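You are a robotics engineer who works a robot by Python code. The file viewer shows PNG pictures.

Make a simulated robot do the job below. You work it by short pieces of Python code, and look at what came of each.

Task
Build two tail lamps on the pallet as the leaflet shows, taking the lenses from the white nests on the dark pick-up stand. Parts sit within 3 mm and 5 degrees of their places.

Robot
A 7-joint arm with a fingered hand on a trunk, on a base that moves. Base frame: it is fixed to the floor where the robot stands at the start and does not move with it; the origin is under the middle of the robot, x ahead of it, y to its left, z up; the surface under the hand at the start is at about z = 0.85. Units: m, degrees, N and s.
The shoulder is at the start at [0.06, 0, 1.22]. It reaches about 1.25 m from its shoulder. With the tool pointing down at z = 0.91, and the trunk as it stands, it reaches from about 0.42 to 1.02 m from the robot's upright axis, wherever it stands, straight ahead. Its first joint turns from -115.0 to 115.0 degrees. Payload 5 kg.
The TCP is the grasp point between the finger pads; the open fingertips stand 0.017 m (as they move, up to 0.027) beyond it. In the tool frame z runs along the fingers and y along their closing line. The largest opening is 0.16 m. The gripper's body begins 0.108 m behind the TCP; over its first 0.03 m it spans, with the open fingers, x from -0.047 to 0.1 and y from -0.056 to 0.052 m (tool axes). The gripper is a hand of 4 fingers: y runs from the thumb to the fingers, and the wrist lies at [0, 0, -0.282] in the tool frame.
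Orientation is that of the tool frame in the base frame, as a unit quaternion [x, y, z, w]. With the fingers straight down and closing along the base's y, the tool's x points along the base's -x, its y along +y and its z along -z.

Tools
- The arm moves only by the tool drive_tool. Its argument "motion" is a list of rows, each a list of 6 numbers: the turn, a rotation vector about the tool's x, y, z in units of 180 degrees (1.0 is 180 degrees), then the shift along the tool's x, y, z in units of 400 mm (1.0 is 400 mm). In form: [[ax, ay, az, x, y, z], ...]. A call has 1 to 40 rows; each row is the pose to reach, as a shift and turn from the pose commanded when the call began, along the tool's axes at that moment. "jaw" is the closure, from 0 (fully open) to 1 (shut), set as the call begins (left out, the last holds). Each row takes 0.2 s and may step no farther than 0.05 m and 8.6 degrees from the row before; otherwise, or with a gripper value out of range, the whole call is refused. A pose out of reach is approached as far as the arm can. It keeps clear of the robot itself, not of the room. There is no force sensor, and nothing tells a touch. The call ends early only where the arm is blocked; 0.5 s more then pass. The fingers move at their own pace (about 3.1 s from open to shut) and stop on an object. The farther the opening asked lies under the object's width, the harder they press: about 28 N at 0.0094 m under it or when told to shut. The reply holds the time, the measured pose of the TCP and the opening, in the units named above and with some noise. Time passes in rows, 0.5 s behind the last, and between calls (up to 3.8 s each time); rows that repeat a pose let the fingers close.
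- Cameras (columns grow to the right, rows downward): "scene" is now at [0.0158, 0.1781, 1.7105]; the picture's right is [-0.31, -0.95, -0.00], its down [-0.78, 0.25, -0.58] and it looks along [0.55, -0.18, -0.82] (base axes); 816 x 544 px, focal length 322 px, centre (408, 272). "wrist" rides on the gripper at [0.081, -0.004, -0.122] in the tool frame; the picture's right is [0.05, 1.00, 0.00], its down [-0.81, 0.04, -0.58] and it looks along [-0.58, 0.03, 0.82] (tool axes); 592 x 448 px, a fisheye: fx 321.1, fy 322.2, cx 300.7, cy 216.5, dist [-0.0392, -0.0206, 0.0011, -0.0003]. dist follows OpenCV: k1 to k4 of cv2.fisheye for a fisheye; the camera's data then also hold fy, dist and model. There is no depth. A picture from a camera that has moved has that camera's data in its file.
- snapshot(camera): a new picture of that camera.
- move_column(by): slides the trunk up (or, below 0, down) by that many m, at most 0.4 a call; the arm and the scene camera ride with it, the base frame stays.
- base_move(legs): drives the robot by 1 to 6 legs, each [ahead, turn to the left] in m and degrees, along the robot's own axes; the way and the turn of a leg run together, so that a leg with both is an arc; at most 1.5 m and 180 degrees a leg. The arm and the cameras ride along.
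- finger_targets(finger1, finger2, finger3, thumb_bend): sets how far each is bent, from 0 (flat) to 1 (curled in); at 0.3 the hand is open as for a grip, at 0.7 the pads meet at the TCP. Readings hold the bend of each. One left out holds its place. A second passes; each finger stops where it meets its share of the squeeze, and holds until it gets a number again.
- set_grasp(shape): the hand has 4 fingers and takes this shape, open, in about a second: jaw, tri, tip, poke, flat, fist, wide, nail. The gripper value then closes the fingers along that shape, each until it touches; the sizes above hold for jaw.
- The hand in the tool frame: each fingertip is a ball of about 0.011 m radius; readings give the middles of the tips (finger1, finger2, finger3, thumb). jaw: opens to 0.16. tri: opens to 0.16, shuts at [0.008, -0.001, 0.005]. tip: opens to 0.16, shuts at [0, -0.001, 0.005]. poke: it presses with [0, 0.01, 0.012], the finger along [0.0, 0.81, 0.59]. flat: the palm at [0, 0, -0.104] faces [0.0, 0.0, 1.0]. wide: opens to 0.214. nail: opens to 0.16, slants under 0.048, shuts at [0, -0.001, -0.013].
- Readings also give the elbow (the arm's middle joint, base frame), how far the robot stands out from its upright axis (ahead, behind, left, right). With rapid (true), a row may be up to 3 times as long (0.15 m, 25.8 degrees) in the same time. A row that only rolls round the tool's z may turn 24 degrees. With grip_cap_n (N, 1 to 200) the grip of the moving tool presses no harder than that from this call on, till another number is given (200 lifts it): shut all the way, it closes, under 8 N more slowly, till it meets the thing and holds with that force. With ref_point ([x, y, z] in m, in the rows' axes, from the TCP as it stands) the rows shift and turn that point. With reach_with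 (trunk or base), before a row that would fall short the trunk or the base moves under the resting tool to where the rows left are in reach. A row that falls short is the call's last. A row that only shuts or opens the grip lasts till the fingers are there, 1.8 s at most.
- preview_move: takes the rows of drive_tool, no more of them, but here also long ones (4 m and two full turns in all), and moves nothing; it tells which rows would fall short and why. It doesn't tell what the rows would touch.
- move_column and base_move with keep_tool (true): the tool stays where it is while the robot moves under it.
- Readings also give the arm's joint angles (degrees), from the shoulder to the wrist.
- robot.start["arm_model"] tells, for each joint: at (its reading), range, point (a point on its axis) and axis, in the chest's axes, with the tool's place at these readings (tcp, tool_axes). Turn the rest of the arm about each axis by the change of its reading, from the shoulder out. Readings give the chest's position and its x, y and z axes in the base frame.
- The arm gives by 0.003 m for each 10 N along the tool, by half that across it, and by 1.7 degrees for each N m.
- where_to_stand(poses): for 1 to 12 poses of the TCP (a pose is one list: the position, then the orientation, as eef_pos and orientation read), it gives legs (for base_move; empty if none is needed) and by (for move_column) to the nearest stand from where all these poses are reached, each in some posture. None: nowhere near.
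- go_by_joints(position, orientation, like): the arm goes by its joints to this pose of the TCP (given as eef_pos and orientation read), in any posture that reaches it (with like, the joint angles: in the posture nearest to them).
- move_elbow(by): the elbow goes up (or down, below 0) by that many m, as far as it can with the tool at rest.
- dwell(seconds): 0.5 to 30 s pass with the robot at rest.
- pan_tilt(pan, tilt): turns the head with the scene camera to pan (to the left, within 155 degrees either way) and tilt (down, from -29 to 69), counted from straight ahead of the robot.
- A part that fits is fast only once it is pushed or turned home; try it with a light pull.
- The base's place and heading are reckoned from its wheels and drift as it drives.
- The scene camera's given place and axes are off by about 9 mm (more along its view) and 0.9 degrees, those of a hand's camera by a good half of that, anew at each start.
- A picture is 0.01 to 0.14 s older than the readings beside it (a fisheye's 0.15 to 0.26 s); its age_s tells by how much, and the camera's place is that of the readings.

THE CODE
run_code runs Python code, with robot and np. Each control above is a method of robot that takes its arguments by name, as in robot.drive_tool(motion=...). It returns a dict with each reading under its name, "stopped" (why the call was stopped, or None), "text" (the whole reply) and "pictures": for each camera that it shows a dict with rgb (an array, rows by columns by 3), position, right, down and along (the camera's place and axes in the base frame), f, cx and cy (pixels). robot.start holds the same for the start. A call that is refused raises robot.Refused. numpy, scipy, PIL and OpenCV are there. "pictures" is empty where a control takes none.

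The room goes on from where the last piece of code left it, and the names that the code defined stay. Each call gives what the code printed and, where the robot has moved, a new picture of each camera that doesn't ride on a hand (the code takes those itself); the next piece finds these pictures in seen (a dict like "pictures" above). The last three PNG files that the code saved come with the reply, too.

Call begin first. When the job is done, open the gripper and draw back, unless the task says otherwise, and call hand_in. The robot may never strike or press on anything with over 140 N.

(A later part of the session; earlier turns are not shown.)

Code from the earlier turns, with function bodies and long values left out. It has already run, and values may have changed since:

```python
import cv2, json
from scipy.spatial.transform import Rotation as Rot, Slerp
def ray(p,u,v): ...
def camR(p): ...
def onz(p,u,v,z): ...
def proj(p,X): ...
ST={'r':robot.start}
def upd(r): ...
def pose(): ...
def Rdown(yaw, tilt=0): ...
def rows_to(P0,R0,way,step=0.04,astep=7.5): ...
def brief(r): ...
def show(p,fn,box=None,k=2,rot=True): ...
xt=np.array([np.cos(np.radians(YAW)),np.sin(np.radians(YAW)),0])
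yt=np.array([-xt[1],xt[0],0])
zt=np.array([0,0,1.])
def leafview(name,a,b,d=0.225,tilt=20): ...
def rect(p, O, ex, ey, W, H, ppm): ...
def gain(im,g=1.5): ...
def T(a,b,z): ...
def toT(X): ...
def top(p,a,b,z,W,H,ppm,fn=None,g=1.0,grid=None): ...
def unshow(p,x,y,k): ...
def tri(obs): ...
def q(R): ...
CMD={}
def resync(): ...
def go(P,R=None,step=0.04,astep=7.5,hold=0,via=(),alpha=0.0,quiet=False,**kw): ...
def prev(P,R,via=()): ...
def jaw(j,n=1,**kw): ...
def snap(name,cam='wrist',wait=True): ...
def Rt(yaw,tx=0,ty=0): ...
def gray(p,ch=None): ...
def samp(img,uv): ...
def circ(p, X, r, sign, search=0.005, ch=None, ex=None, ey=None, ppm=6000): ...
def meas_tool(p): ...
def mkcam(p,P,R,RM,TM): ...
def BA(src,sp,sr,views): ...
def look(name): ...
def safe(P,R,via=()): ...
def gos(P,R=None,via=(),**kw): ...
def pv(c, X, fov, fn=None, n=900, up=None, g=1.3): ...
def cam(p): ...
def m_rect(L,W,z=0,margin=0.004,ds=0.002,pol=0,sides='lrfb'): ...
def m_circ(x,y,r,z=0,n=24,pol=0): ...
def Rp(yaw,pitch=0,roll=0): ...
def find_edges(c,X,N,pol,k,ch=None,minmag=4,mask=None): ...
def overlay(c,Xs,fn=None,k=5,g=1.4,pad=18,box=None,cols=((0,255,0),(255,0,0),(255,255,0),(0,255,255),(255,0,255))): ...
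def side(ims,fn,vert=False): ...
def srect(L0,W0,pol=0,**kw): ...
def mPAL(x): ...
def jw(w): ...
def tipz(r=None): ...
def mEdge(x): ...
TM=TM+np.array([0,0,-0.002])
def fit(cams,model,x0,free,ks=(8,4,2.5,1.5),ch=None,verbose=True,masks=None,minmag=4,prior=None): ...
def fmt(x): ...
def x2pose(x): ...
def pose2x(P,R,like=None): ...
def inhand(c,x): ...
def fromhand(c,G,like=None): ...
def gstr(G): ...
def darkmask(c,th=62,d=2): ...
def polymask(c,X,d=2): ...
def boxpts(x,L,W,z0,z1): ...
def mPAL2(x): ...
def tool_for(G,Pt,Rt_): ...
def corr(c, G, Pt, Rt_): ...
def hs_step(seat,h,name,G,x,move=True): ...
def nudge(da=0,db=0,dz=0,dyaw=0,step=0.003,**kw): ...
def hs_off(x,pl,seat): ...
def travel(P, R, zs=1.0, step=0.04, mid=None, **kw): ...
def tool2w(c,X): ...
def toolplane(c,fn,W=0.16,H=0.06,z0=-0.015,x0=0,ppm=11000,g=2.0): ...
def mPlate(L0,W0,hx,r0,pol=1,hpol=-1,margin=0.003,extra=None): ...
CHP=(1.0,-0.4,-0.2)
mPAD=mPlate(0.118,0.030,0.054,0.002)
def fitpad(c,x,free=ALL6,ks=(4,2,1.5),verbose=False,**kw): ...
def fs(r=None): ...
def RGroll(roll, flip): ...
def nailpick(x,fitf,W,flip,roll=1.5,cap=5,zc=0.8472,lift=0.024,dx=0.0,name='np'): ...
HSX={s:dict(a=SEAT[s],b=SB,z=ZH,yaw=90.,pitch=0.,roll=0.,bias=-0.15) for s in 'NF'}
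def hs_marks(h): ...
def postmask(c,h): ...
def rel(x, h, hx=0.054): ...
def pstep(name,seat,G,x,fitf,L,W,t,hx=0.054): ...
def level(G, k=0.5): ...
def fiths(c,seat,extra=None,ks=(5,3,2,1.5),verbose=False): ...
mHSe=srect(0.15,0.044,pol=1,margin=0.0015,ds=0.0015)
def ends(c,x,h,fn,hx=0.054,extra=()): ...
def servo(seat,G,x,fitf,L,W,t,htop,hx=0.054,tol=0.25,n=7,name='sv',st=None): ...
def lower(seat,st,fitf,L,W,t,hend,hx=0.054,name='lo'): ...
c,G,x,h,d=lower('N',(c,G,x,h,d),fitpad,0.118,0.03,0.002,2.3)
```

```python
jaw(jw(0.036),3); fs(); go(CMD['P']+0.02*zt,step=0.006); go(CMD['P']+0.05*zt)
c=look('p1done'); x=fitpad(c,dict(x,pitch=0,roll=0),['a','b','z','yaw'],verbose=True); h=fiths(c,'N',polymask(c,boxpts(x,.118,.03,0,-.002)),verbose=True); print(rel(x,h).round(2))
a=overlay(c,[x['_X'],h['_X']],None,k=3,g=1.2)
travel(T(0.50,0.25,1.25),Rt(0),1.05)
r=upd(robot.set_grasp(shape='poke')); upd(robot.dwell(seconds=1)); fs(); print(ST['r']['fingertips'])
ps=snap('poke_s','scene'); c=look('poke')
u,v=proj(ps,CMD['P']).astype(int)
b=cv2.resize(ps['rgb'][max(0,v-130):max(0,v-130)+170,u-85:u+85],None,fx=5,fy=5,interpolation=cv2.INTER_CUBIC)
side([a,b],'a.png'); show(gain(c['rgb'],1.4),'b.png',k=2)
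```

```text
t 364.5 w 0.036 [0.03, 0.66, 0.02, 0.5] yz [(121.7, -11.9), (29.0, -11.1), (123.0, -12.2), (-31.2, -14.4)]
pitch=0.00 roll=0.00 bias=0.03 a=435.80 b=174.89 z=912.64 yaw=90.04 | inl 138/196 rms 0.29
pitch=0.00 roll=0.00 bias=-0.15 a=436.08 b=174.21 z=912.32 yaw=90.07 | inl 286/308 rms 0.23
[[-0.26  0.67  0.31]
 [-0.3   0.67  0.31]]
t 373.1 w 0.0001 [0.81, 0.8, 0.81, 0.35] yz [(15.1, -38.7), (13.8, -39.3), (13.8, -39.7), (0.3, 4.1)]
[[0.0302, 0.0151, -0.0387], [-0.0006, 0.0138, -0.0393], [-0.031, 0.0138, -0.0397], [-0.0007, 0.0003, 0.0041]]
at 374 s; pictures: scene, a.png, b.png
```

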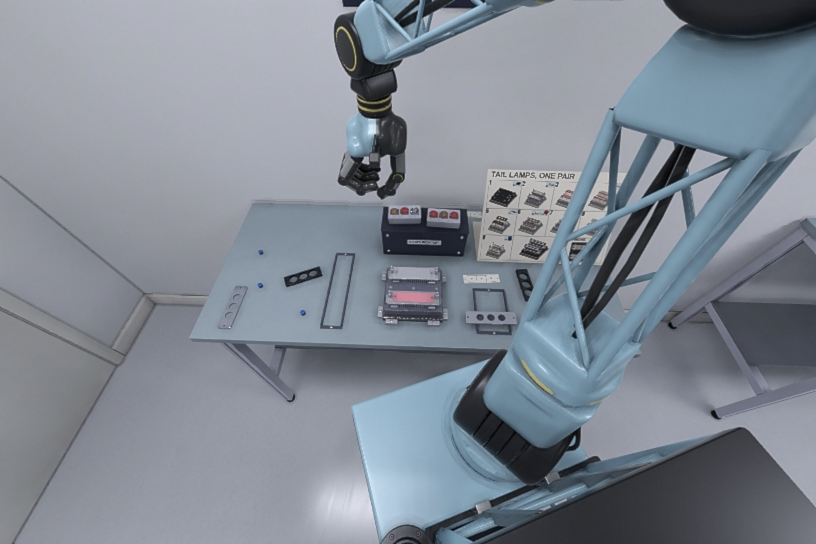

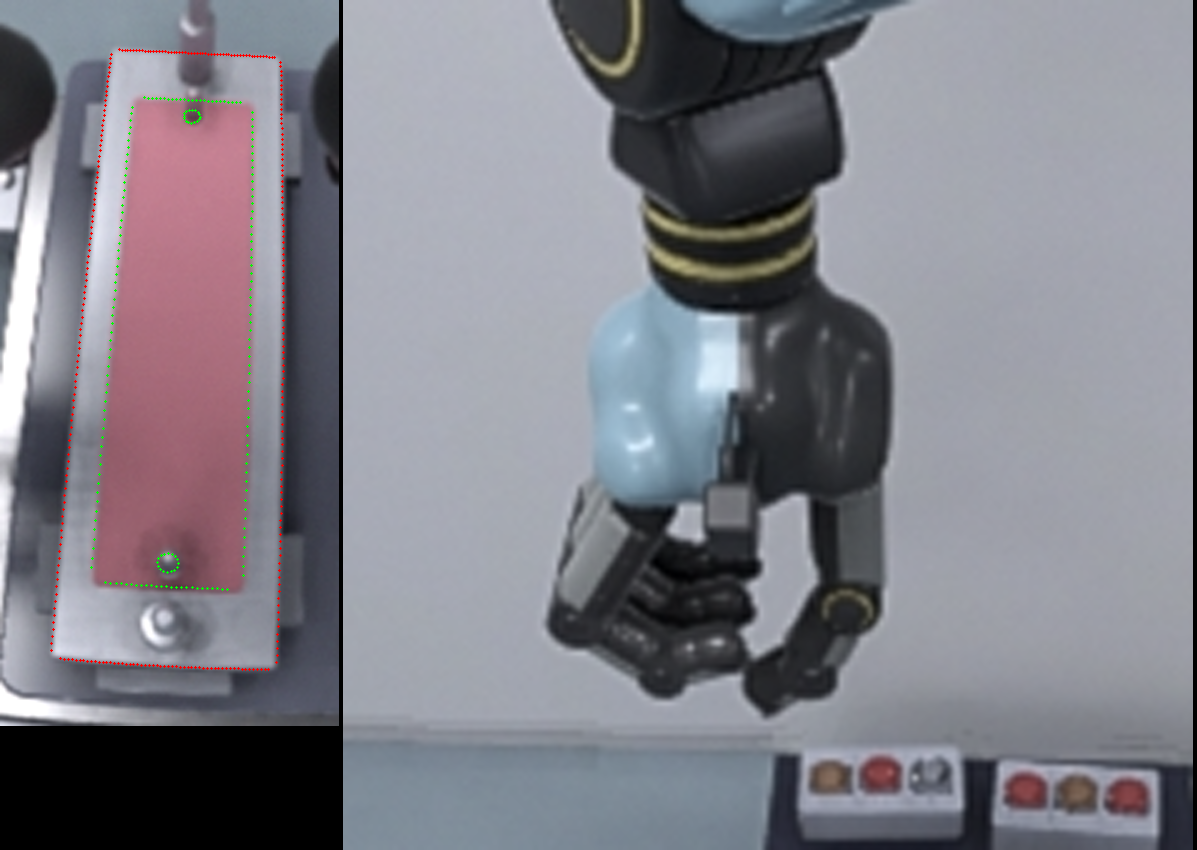

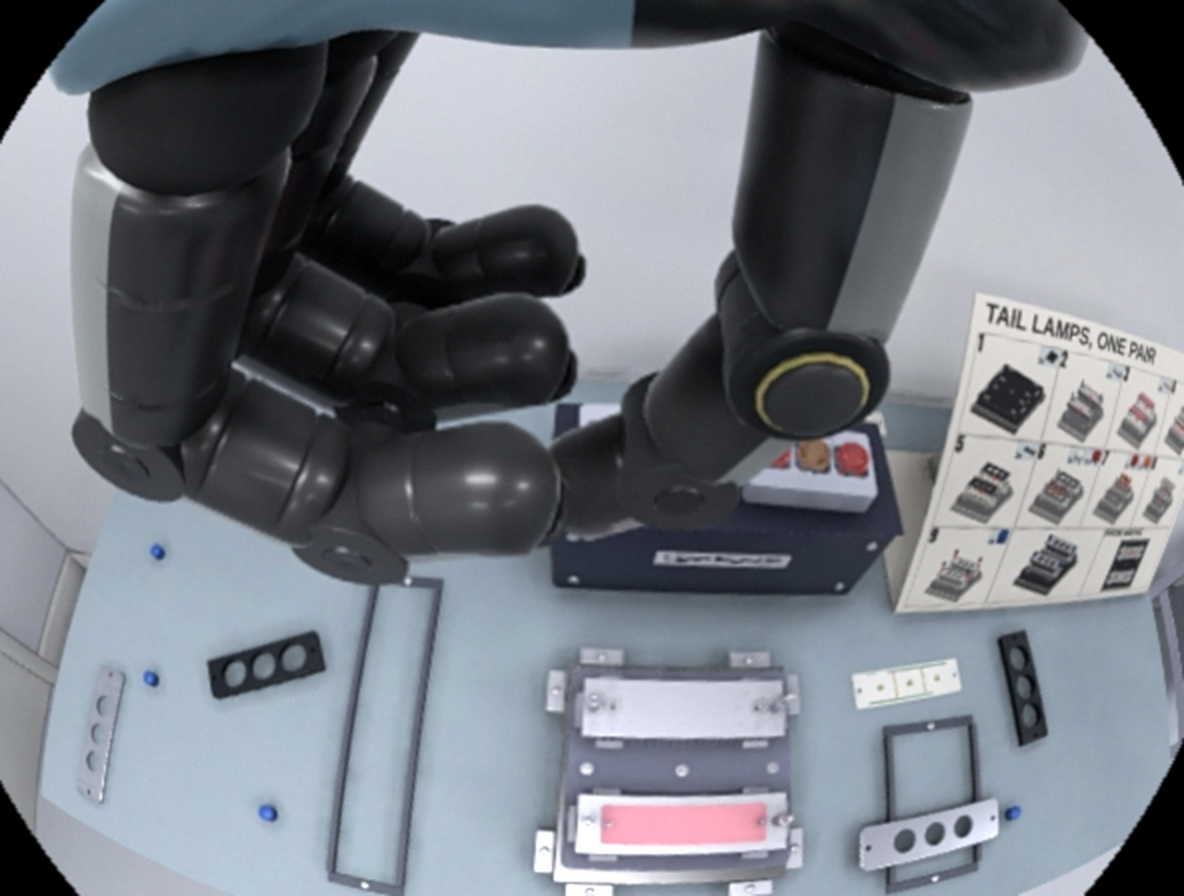

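```python
r=upd(robot.finger_targets(finger1=1,finger2=1,finger3=1)); upd(robot.dwell(seconds=1.5)); fs()
ps=snap('poke2_s','scene'); c=look('poke2')
u,v=proj(ps,CMD['P']).astype(int)
b=cv2.resize(ps['rgb'][max(0,v-130):max(0,v-130)+170,u-85:u+85],None,fx=4,fy=4,interpolation=cv2.INTER_CUBIC)
side([toolplane(c,None,W=0.2,H=0.15,z0=-0.05,ppm=5000),b],'a.png')
upd(robot.set_grasp(shape='jaw')); jaw(0,3,grip_cap_n=10)
travel(T(0.76,0.42,0.96),Rt(-90,0,-10),1.1); c=look('ch1'); show(gain(c['rgb'],1.3),'b.png',k=2.5); brief(ST['r'])
travel(T(0.76,0.20,1.07),Rt(-90),1.07); c=look('ch2'); show(gain(c['rgb'],1.3),'c.png',k=2.5); brief(ST['r'])
```

```text
t 376.5 w 0.0333 [0.83, 0.83, 0.83, 0.35] yz [(3.9, -32.4), (3.6, -33.1), (5.0, -34.6), (0.3, 4.1)]
t 383.6 pos [0.8598, 0.1295, 0.958] q [0.817, 0.57, -0.071, 0.051] w 0.1597 stop None J [2.7, 58.3, 27.5, 70.4, -35.1, 65.2, 52.1]
t 386.5 pos [0.7818, -0.0763, 1.0726] q [0.82, 0.572, -0.001, 0.002] w 0.1597 stop None J [29.8, 41.3, 35.6, 90.5, -27.7, 57.1, 34.5]
at 387 s; pictures: scene, a.png, b.png, c.png
```

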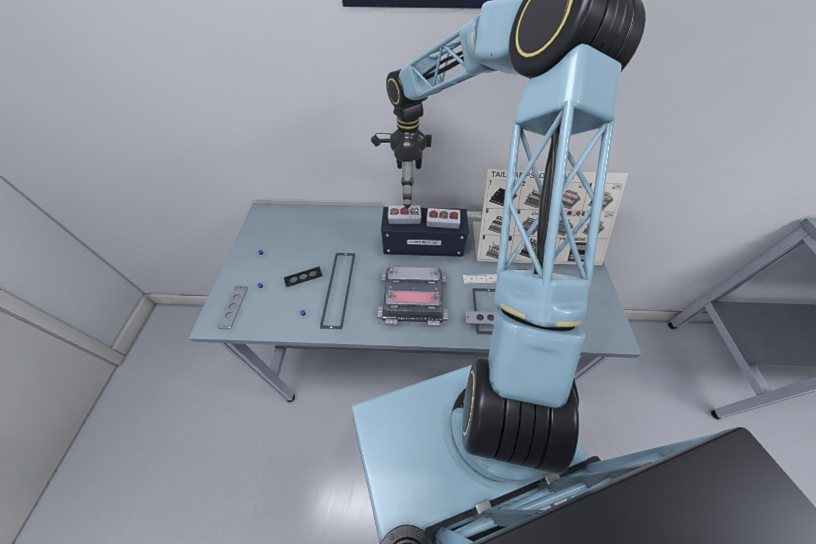

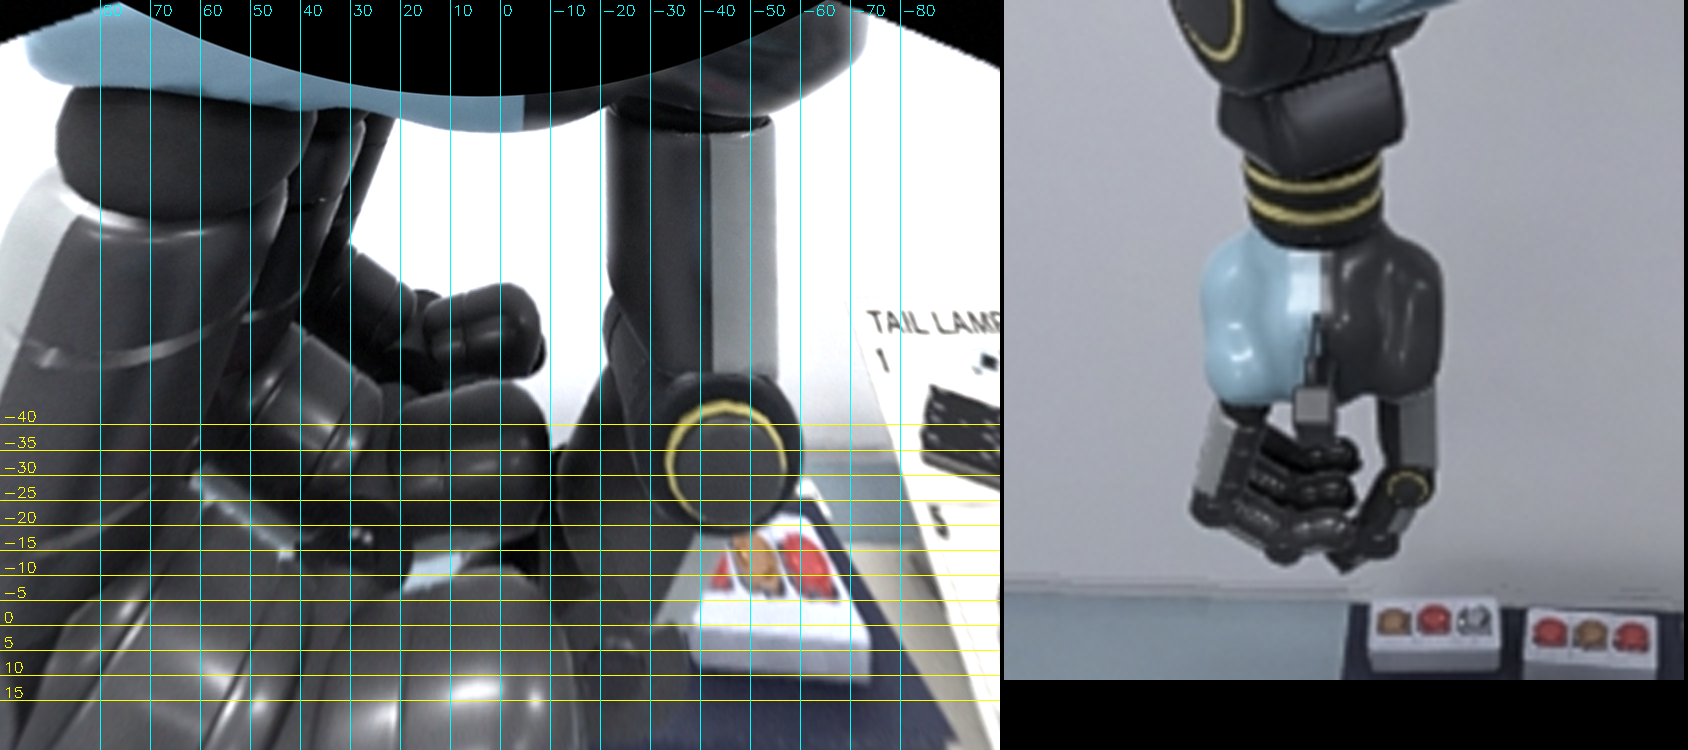

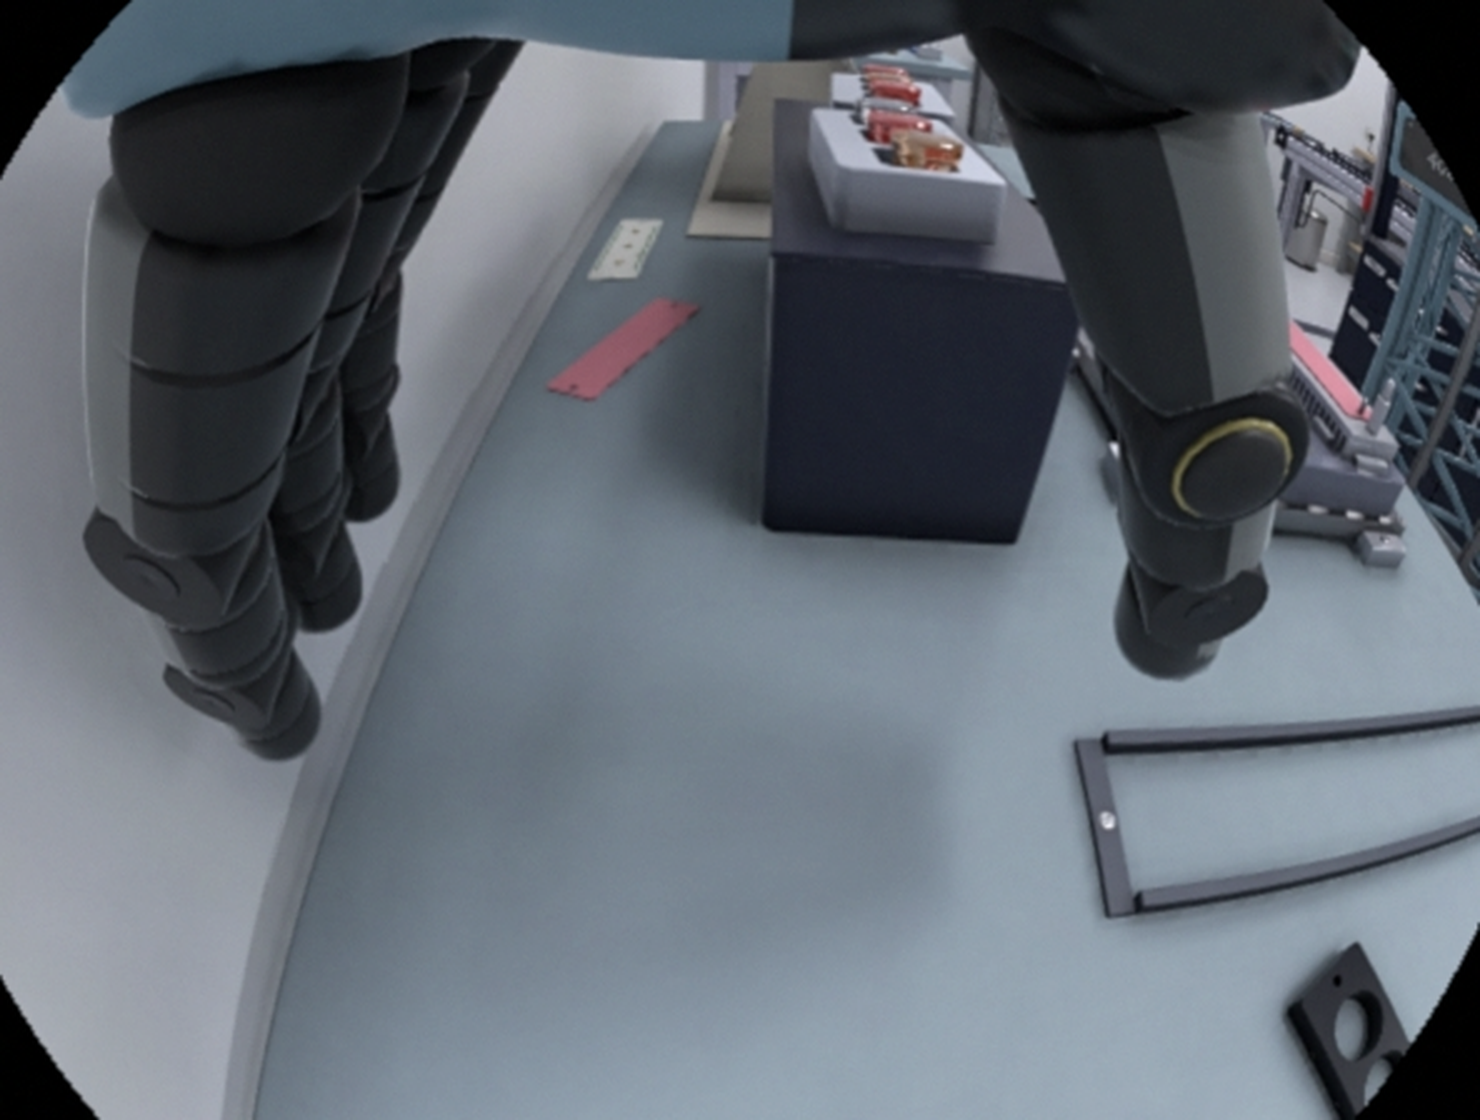

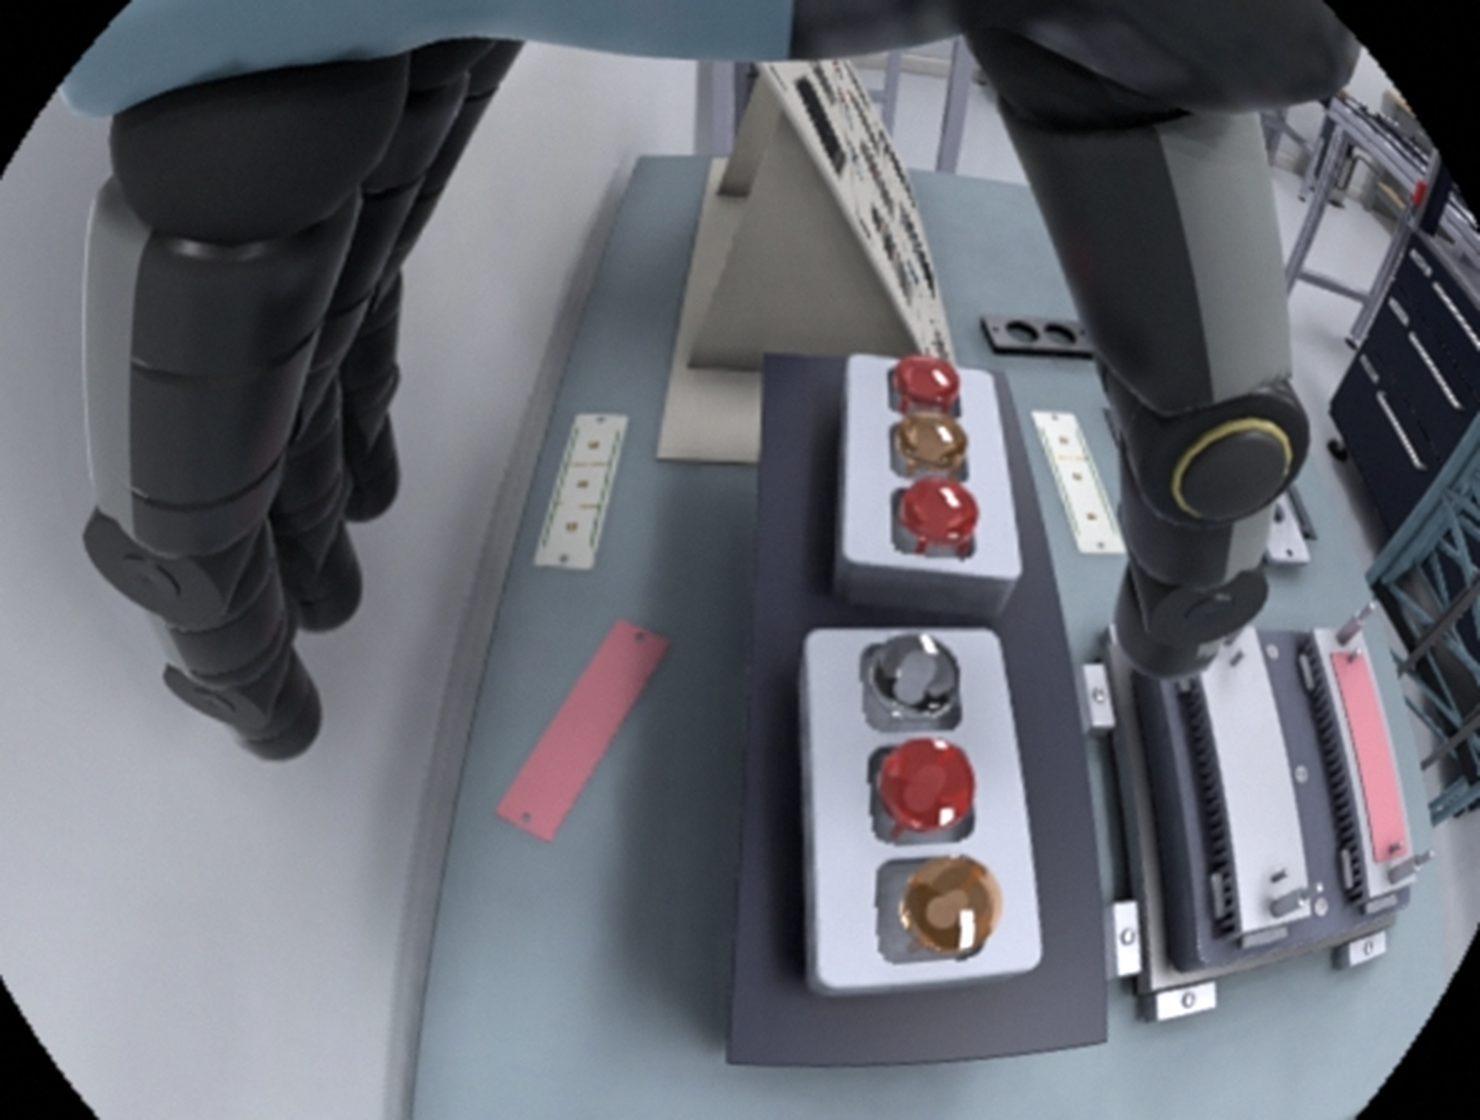

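```python
cs=[cam(n) for n in('ch1','ch2','s3','s2')]
E=fit(cs,lambda x:np.array([[0,y,0,1,0,0,0] for y in np.arange(-0.25,0.25,0.004)],float),dict(a=0.887,b=0.2,z=0.85,yaw=0),['a','yaw'],ks=(3,2,1.5),minmag=1.5)
STAND=fit([cam(n) for n in('ch2','s3','s2','s1')],srect(0.112,0.28,pol=0,ds=0.004),dict(a=0.70,b=0.145,z=0.968,yaw=0,L=0.112,W=0.28),['a','b','z','yaw','L','W'],ks=(5,3,2,1.5),minmag=2)
mN=srect(0.06,0.11,pol=1,margin=0.007)
NL=fit([cam(n) for n in('ch2','s3','s2','ch1')],mN,dict(a=0.709,b=0.213,z=0.99,yaw=2.5,L=0.06,W=0.105),['a','b','z','yaw','L','W'])
NR=fit([cam(n) for n in('ch2','s3','s2','s1')],mN,dict(a=0.697,b=0.083,z=0.99,yaw=-3,L=0.06,W=0.105),['a','b','z','yaw','L','W'])
P2=fit([cam('ch2'),cam('s3')],mPAD,dict(a=0.832,b=0.131,z=0.852,yaw=67),['a','b','yaw'],ch=CHP)
mLED=mPlate(0.118,0.034,0.054,0.002)
B2=fit([cam('ch2'),cam('s3')],mLED,dict(a=0.856,b=-0.018,z=0.852,yaw=88.5),['a','b','yaw'],ch=(0.7,0.3,0))
c=cam('ch2'); overlay(c,[E['_X'],STAND['_X'],NL['_X'],NR['_X'],P2['_X'],B2['_X']],'a.png',k=3,box=(0,0,592,448))
# leaflet top-left corner
X,e=tri([(cam('s1'),unshow(0,724,324,2.5)),(cam('leaf0'),proj(cam('leaf0'),T(0.77,-0.038,1.09)))]) 
for z in(1.08,1.09,1.10,1.11): print(z,toT(onz(cam('s1'),*unshow(0,724,324,2.5),z)).round(4),toT(onz(cam('s1'),*unshow(0,1421,433,2.5),z)).round(4),toT(onz(cam('s0'),*unshow(0,1036,328,2.5),z)).round(4))
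```

```text
pitch=0.00 roll=0.00 bias=0.00 a=890.66 b=200.00 z=850.00 yaw=-0.06 | inl 408/500 rms 0.30
pitch=0.00 roll=0.00 bias=0.00 a=700.41 b=144.18 z=970.70 yaw=0.20 L=111.25 W=281.00 | inl 824/1312 rms 0.32
pitch=0.00 roll=0.00 bias=0.00 a=707.81 b=211.44 z=993.48 yaw=2.81 L=60.40 W=104.84 | inl 615/968 rms 0.23
pitch=0.00 roll=0.00 bias=0.00 a=695.78 b=85.37 z=995.93 yaw=-3.43 L=59.97 W=103.70 | inl 843/968 rms 0.23
pitch=0.00 roll=0.00 bias=0.00 a=831.99 b=131.31 z=852.00 yaw=67.39 | inl 382/392 rms 0.22
pitch=0.00 roll=0.00 bias=0.00 a=856.84 b=-18.02 z=852.00 yaw=88.43 | inl 405/408 rms 0.21
1.08 [ 0.8242 -0.0367  1.08  ] [ 0.8202 -0.5276  1.08  ] [ 0.823  -0.4801  1.08  ]
1.09 [ 0.8111 -0.0373  1.09  ] [ 0.8072 -0.5084  1.09  ] [ 0.809  -0.4741  1.09  ]
1.1 [ 0.7979 -0.038   1.1   ] [ 0.7942 -0.4891  1.1   ] [ 0.795  -0.4682  1.1   ]
1.11 [ 0.7848 -0.0387  1.11  ] [ 0.7813 -0.4699  1.11  ] [ 0.781  -0.4622  1.11  ]
at 387 s; pictures: a.png
```

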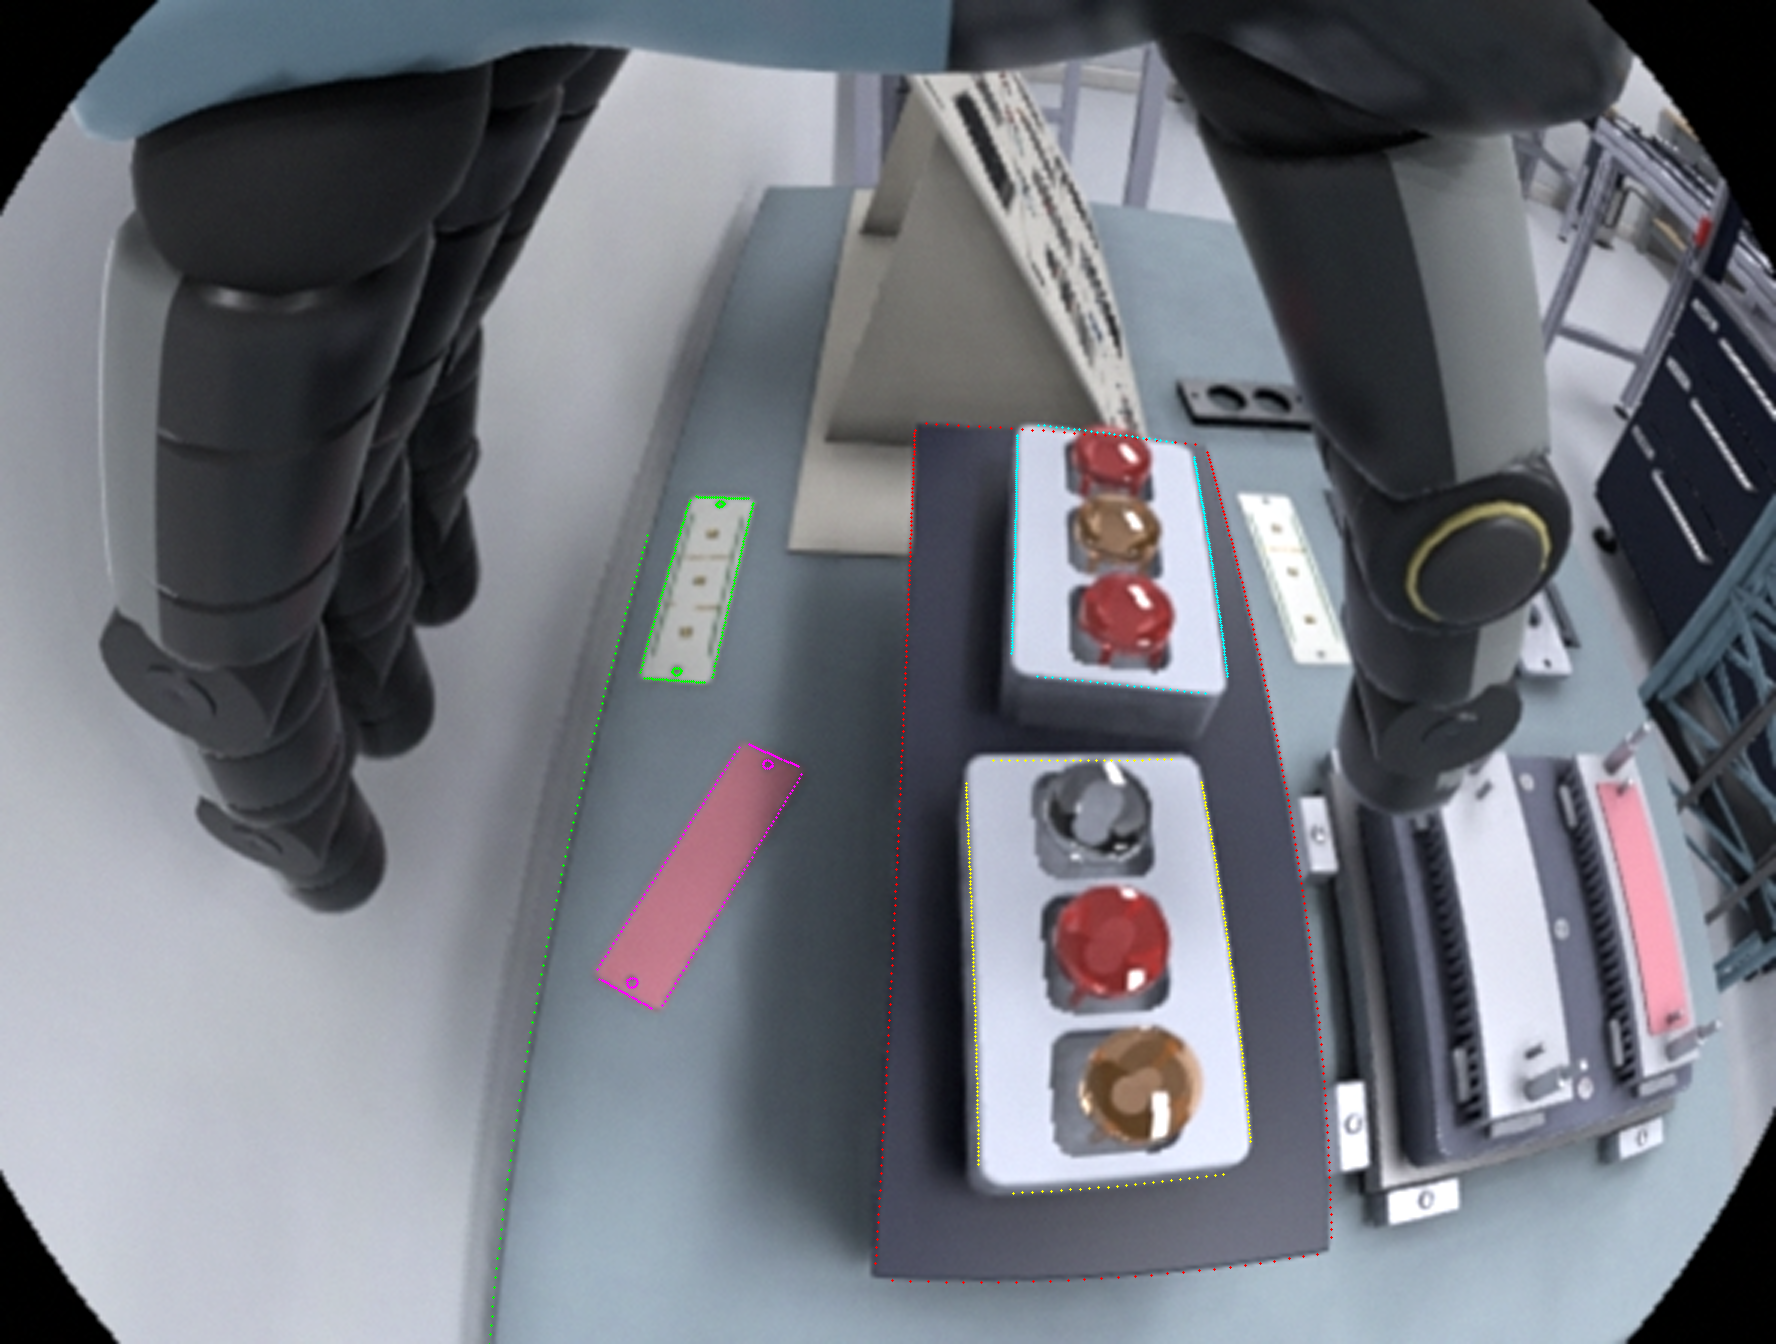

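```python
travel(T(0.70,0.45,1.07),Rt(0),1.07)
upd(robot.set_grasp(shape='tri')); jaw(0.8,3); fs()
F3=np.array([-0.03,0.1245,-0.015])
def Rfing(yaw,roll,pitch=0): return Rot.from_rotvec(-np.radians(pitch)*yt)*Rt(yaw)*Rot.from_euler('x',roll,degrees=True)
RF=Rfing(0,45); print('wrist rel tip',toT(RF.apply(np.array([0,0,-0.282])-F3)).round(3),'cam',toT(RF.apply(TM-F3)).round(3))
for k,f in zip('123T',ST['r']['fingertips']): print(k,toT(RF.apply(np.array(f)-F3)).round(3))
def tipto(a,b,z,R=None,**kw):
    R=CMD['R'] if R is None else R
    return gos(T(a,b,z)-R.apply(F3),R,**kw)
for a,b in ((0.853,0.45),(0.853,0.03)):
    prev(T(a,b,0.862)-RF.apply(F3),RF)
p=seen['scene']; d=ray(p,420,8); o=p['position']; print('sign bottom',toT(o+d*(0.89-o@xt)/(d@xt)))
```

```text
t 393.9 w 0.0323 [0.62, 0.62, 0.02, 0.62] yz [(25.9, 6.1), (26.1, 6.0), (123.0, -13.6), (-28.8, 3.6)]
wrist rel tip [-0.03   0.101  0.277] cam [-0.113 -0.012  0.168]
1 [-0.061 -0.085  0.055]
2 [-0.03  -0.084  0.055]
3 [-0.001 -0.002  0.   ]
T [-0.031 -0.122  0.095]
every row is in reach
fingertips at the last pose, as now bent (base frame): [[0.871, 0.066, 0.917], [0.899, 0.056, 0.917], [0.955, 0.122, 0.862], [0.886, 0.021, 0.957]]
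every row is in reach
fingertips at the last pose, as now bent (base frame): [[0.725, -0.328, 0.917], [0.753, -0.338, 0.917], [0.809, -0.272, 0.862], [0.74, -0.373, 0.957]]
sign bottom [0.89       0.18152495 1.45304709]
at 394 s; pictures: scene
```

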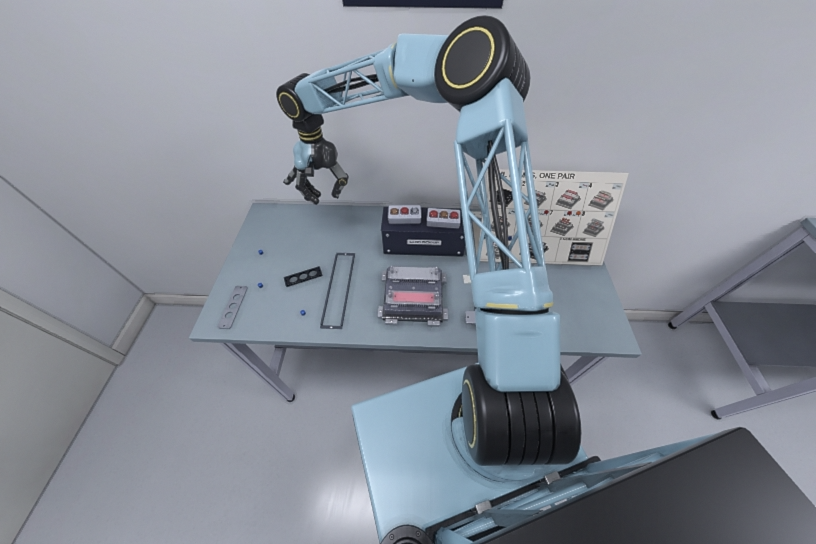

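```python
tipto(0.78,0.42,0.98,RF); tipto(0.80,0.42,0.875); brief(ST['r'])
def f3(): 
    r=ST['r']; return toT(tipz()[2])*1000
for z in np.arange(0.866,0.853,-0.002):
    go(T(0.80,0.42,z)-RF.apply(F3)); upd(robot.dwell(seconds=0.5)); r=ST['r']
    e=toT(np.array(r['eef_pos'])-CMD['P'])*1000
    print(round(z,4),'err',e.round(1),'tip',f3().round(1),r['bend'][2],r['fingertips'][2])
    if e[2]>2.5: break
c=look('ft'); show(gain(c['rgb'],1.4),'a.png',k=2)
ps=snap('ft_s','scene'); show(ps,'b.png',box=(200,60,480,280),k=5,rot=False)
```

```text
t 396.7 pos [0.8327, 0.0347, 0.952] q [0.164, 0.909, -0.377, -0.068] w 0.0322 stop None J [-0.1, 69.6, 31.6, 60.1, -60.7, 96.7, -31.5]
0.866 err [-0.3  2.  -0.6] tip [799.3 419.  865.2] 0.02 [-0.0297, 0.1225, -0.0128]
0.864 err [ 0.6  2.  -0.5] tip [800.2 419.1 863.3] 0.02 [-0.0297, 0.1225, -0.0128]
0.862 err [-0.7  1.8 -0.8] tip [798.9 418.8 861. ] 0.02 [-0.0297, 0.1225, -0.0128]
0.86 err [-0.7  1.5 -0.4] tip [798.4 416.8 859.6] 0.03 [-0.0292, 0.1212, -0.0113]
0.858 err [-0.5  0.4  0.5] tip [799.7 419.3 858.6] 0.02 [-0.0302, 0.1238, -0.0132]
0.856 err [0.1 0.2 1.9] tip [801.2 430.2 859.5] 0.0 [-0.0304, 0.1308, -0.022]
0.854 err [ 0.5 -1.1  2.8] tip [801.6 429.5 859.2] 0.0 [-0.0304, 0.1308, -0.022]
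at 406 s; pictures: scene, a.png, b.png
```

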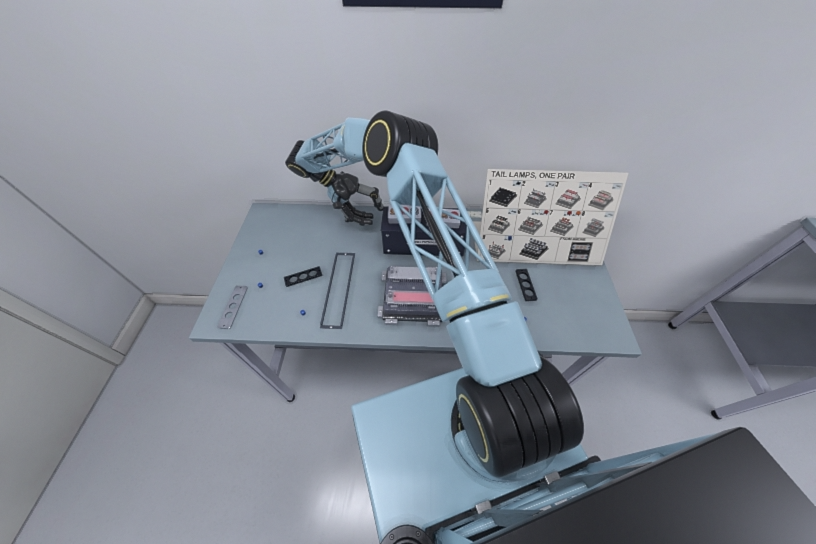

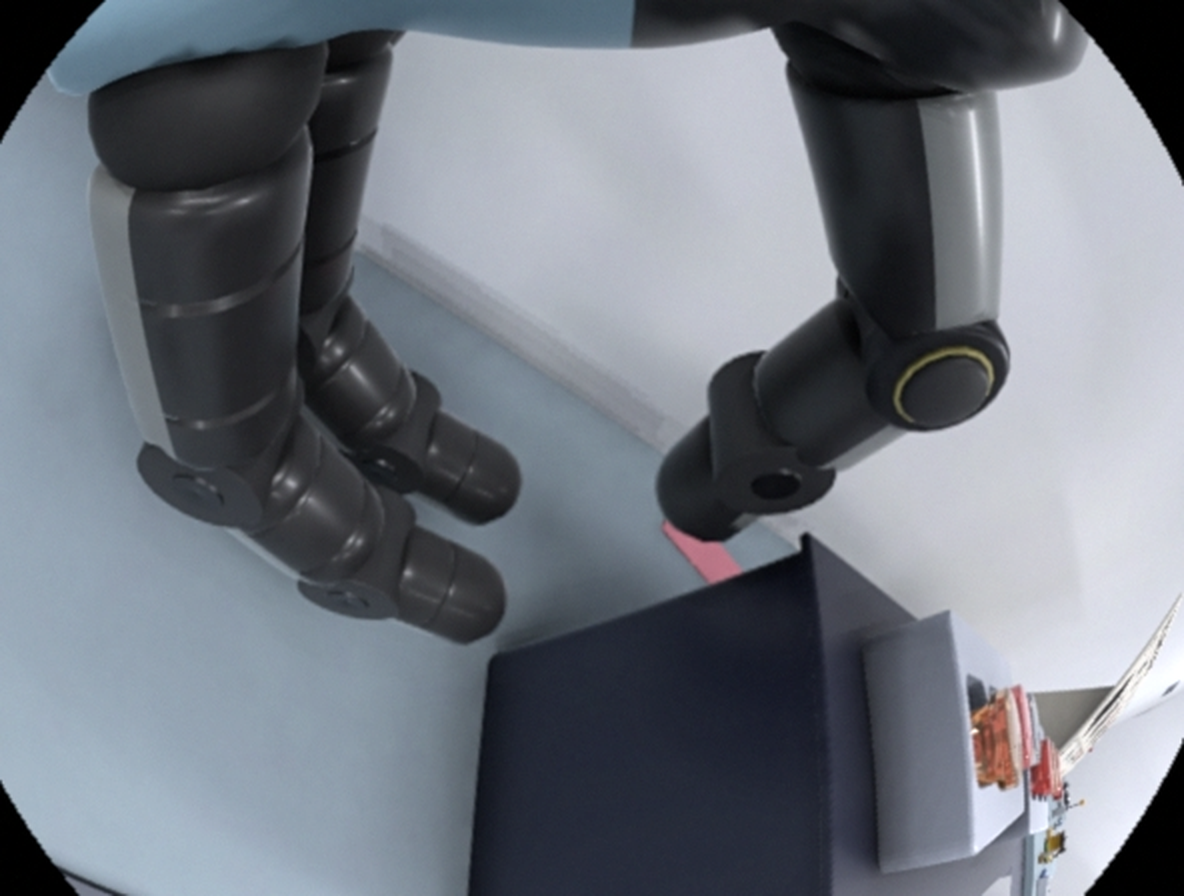

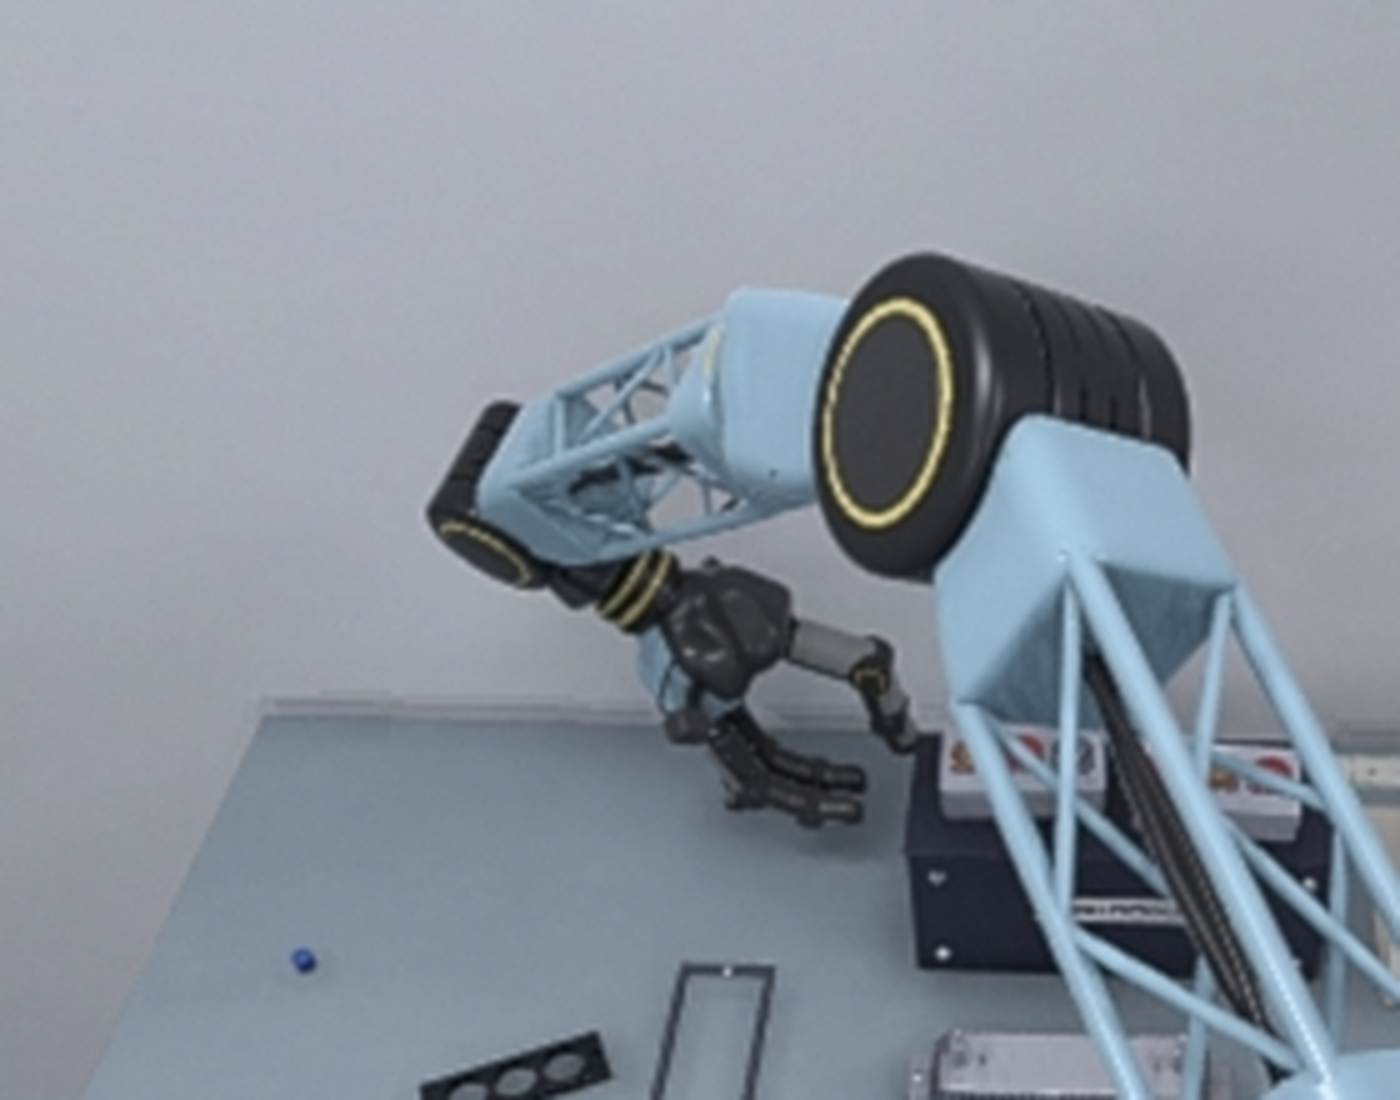

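```python
def tgo(a,b,z,step=0.01,R=None,pr=True):
    R=CMD['R'] if R is None else R
    go(T(a,b,z)-R.apply(F3),R,step=step); r=upd(robot.dwell(seconds=0.5))
    e=toT(np.array(r['eef_pos'])-CMD['P'])*1000; er=np.degrees((Rot.from_quat(r['orientation'])*R.inv()).magnitude())
    if pr: print((round(a,3),round(b,3),round(z,4)),'err',e.round(1),round(er,2),'tip',f3().round(1),r['bend'][2],r['joint angles'])
    return e
tgo(0.80,0.43,0.876)
for a in (0.825,0.84,0.847,0.853):
    e=tgo(a,0.43,0.876); assert abs(e[0])<3
for b in (0.37,0.31,0.26):
    e=tgo(0.853,b,0.876,0.015); assert np.abs(e).max()<3.5
c=look('ft2'); show(gain(c['rgb'],1.4),'a.png',k=2)
ps=snap('ft_s','scene'); show(ps,'b.png',box=(260,60,540,280),k=5,rot=False)
```

```text
(0.8, 0.43, 0.876) err [-0.3  0.5 -0.7] 0.12 tip [799.6 426.6 876.1] 0.03 [-0.6, 70.2, 32.2, 58.8, -61.1, 97.3, -31.7]
(0.825, 0.43, 0.876) err [ 0.8  0.7 -0.6] 0.23 tip [825.4 426.9 876.4] 0.03 [-1.5, 72.5, 31.2, 52.5, -61.6, 98.4, -35.5]
(0.84, 0.43, 0.876) err [ 0.5 -1.  -0. ] 0.22 tip [840.5 425.1 876.9] 0.03 [-2.2, 74.2, 30.5, 48.0, -62.0, 99.2, -38.2]
(0.847, 0.43, 0.876) err [0.3 0.3 0.5] 0.22 tip [847.3 426.4 877.4] 0.03 [-2.6, 75.2, 30.2, 45.7, -62.1, 99.7, -39.5]
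(0.853, 0.43, 0.876) err [0.4 1.1 0.6] 0.22 tip [853.4 427.2 877.5] 0.03 [-2.9, 75.8, 30.0, 43.9, -62.3, 100.0, -40.5]
(0.853, 0.37, 0.876) err [0.5 0.1 0.8] 0.22 tip [853.5 366.2 877.7] 0.03 [3.0, 71.2, 30.4, 55.0, -63.1, 95.7, -37.9]
(0.853, 0.31, 0.876) err [ 0.2  0.4 -0.1] 0.22 tip [853.2 306.5 876.8] 0.03 [8.2, 67.8, 30.2, 63.3, -64.1, 91.7, -36.6]
(0.853, 0.26, 0.876) err [-0.2  1.3  0.1] 0.22 tip [852.8 257.4 877. ] 0.03 [11.8, 65.2, 28.9, 68.9, -64.4, 88.2, -36.5]
at 419 s; pictures: scene, a.png, b.png
```

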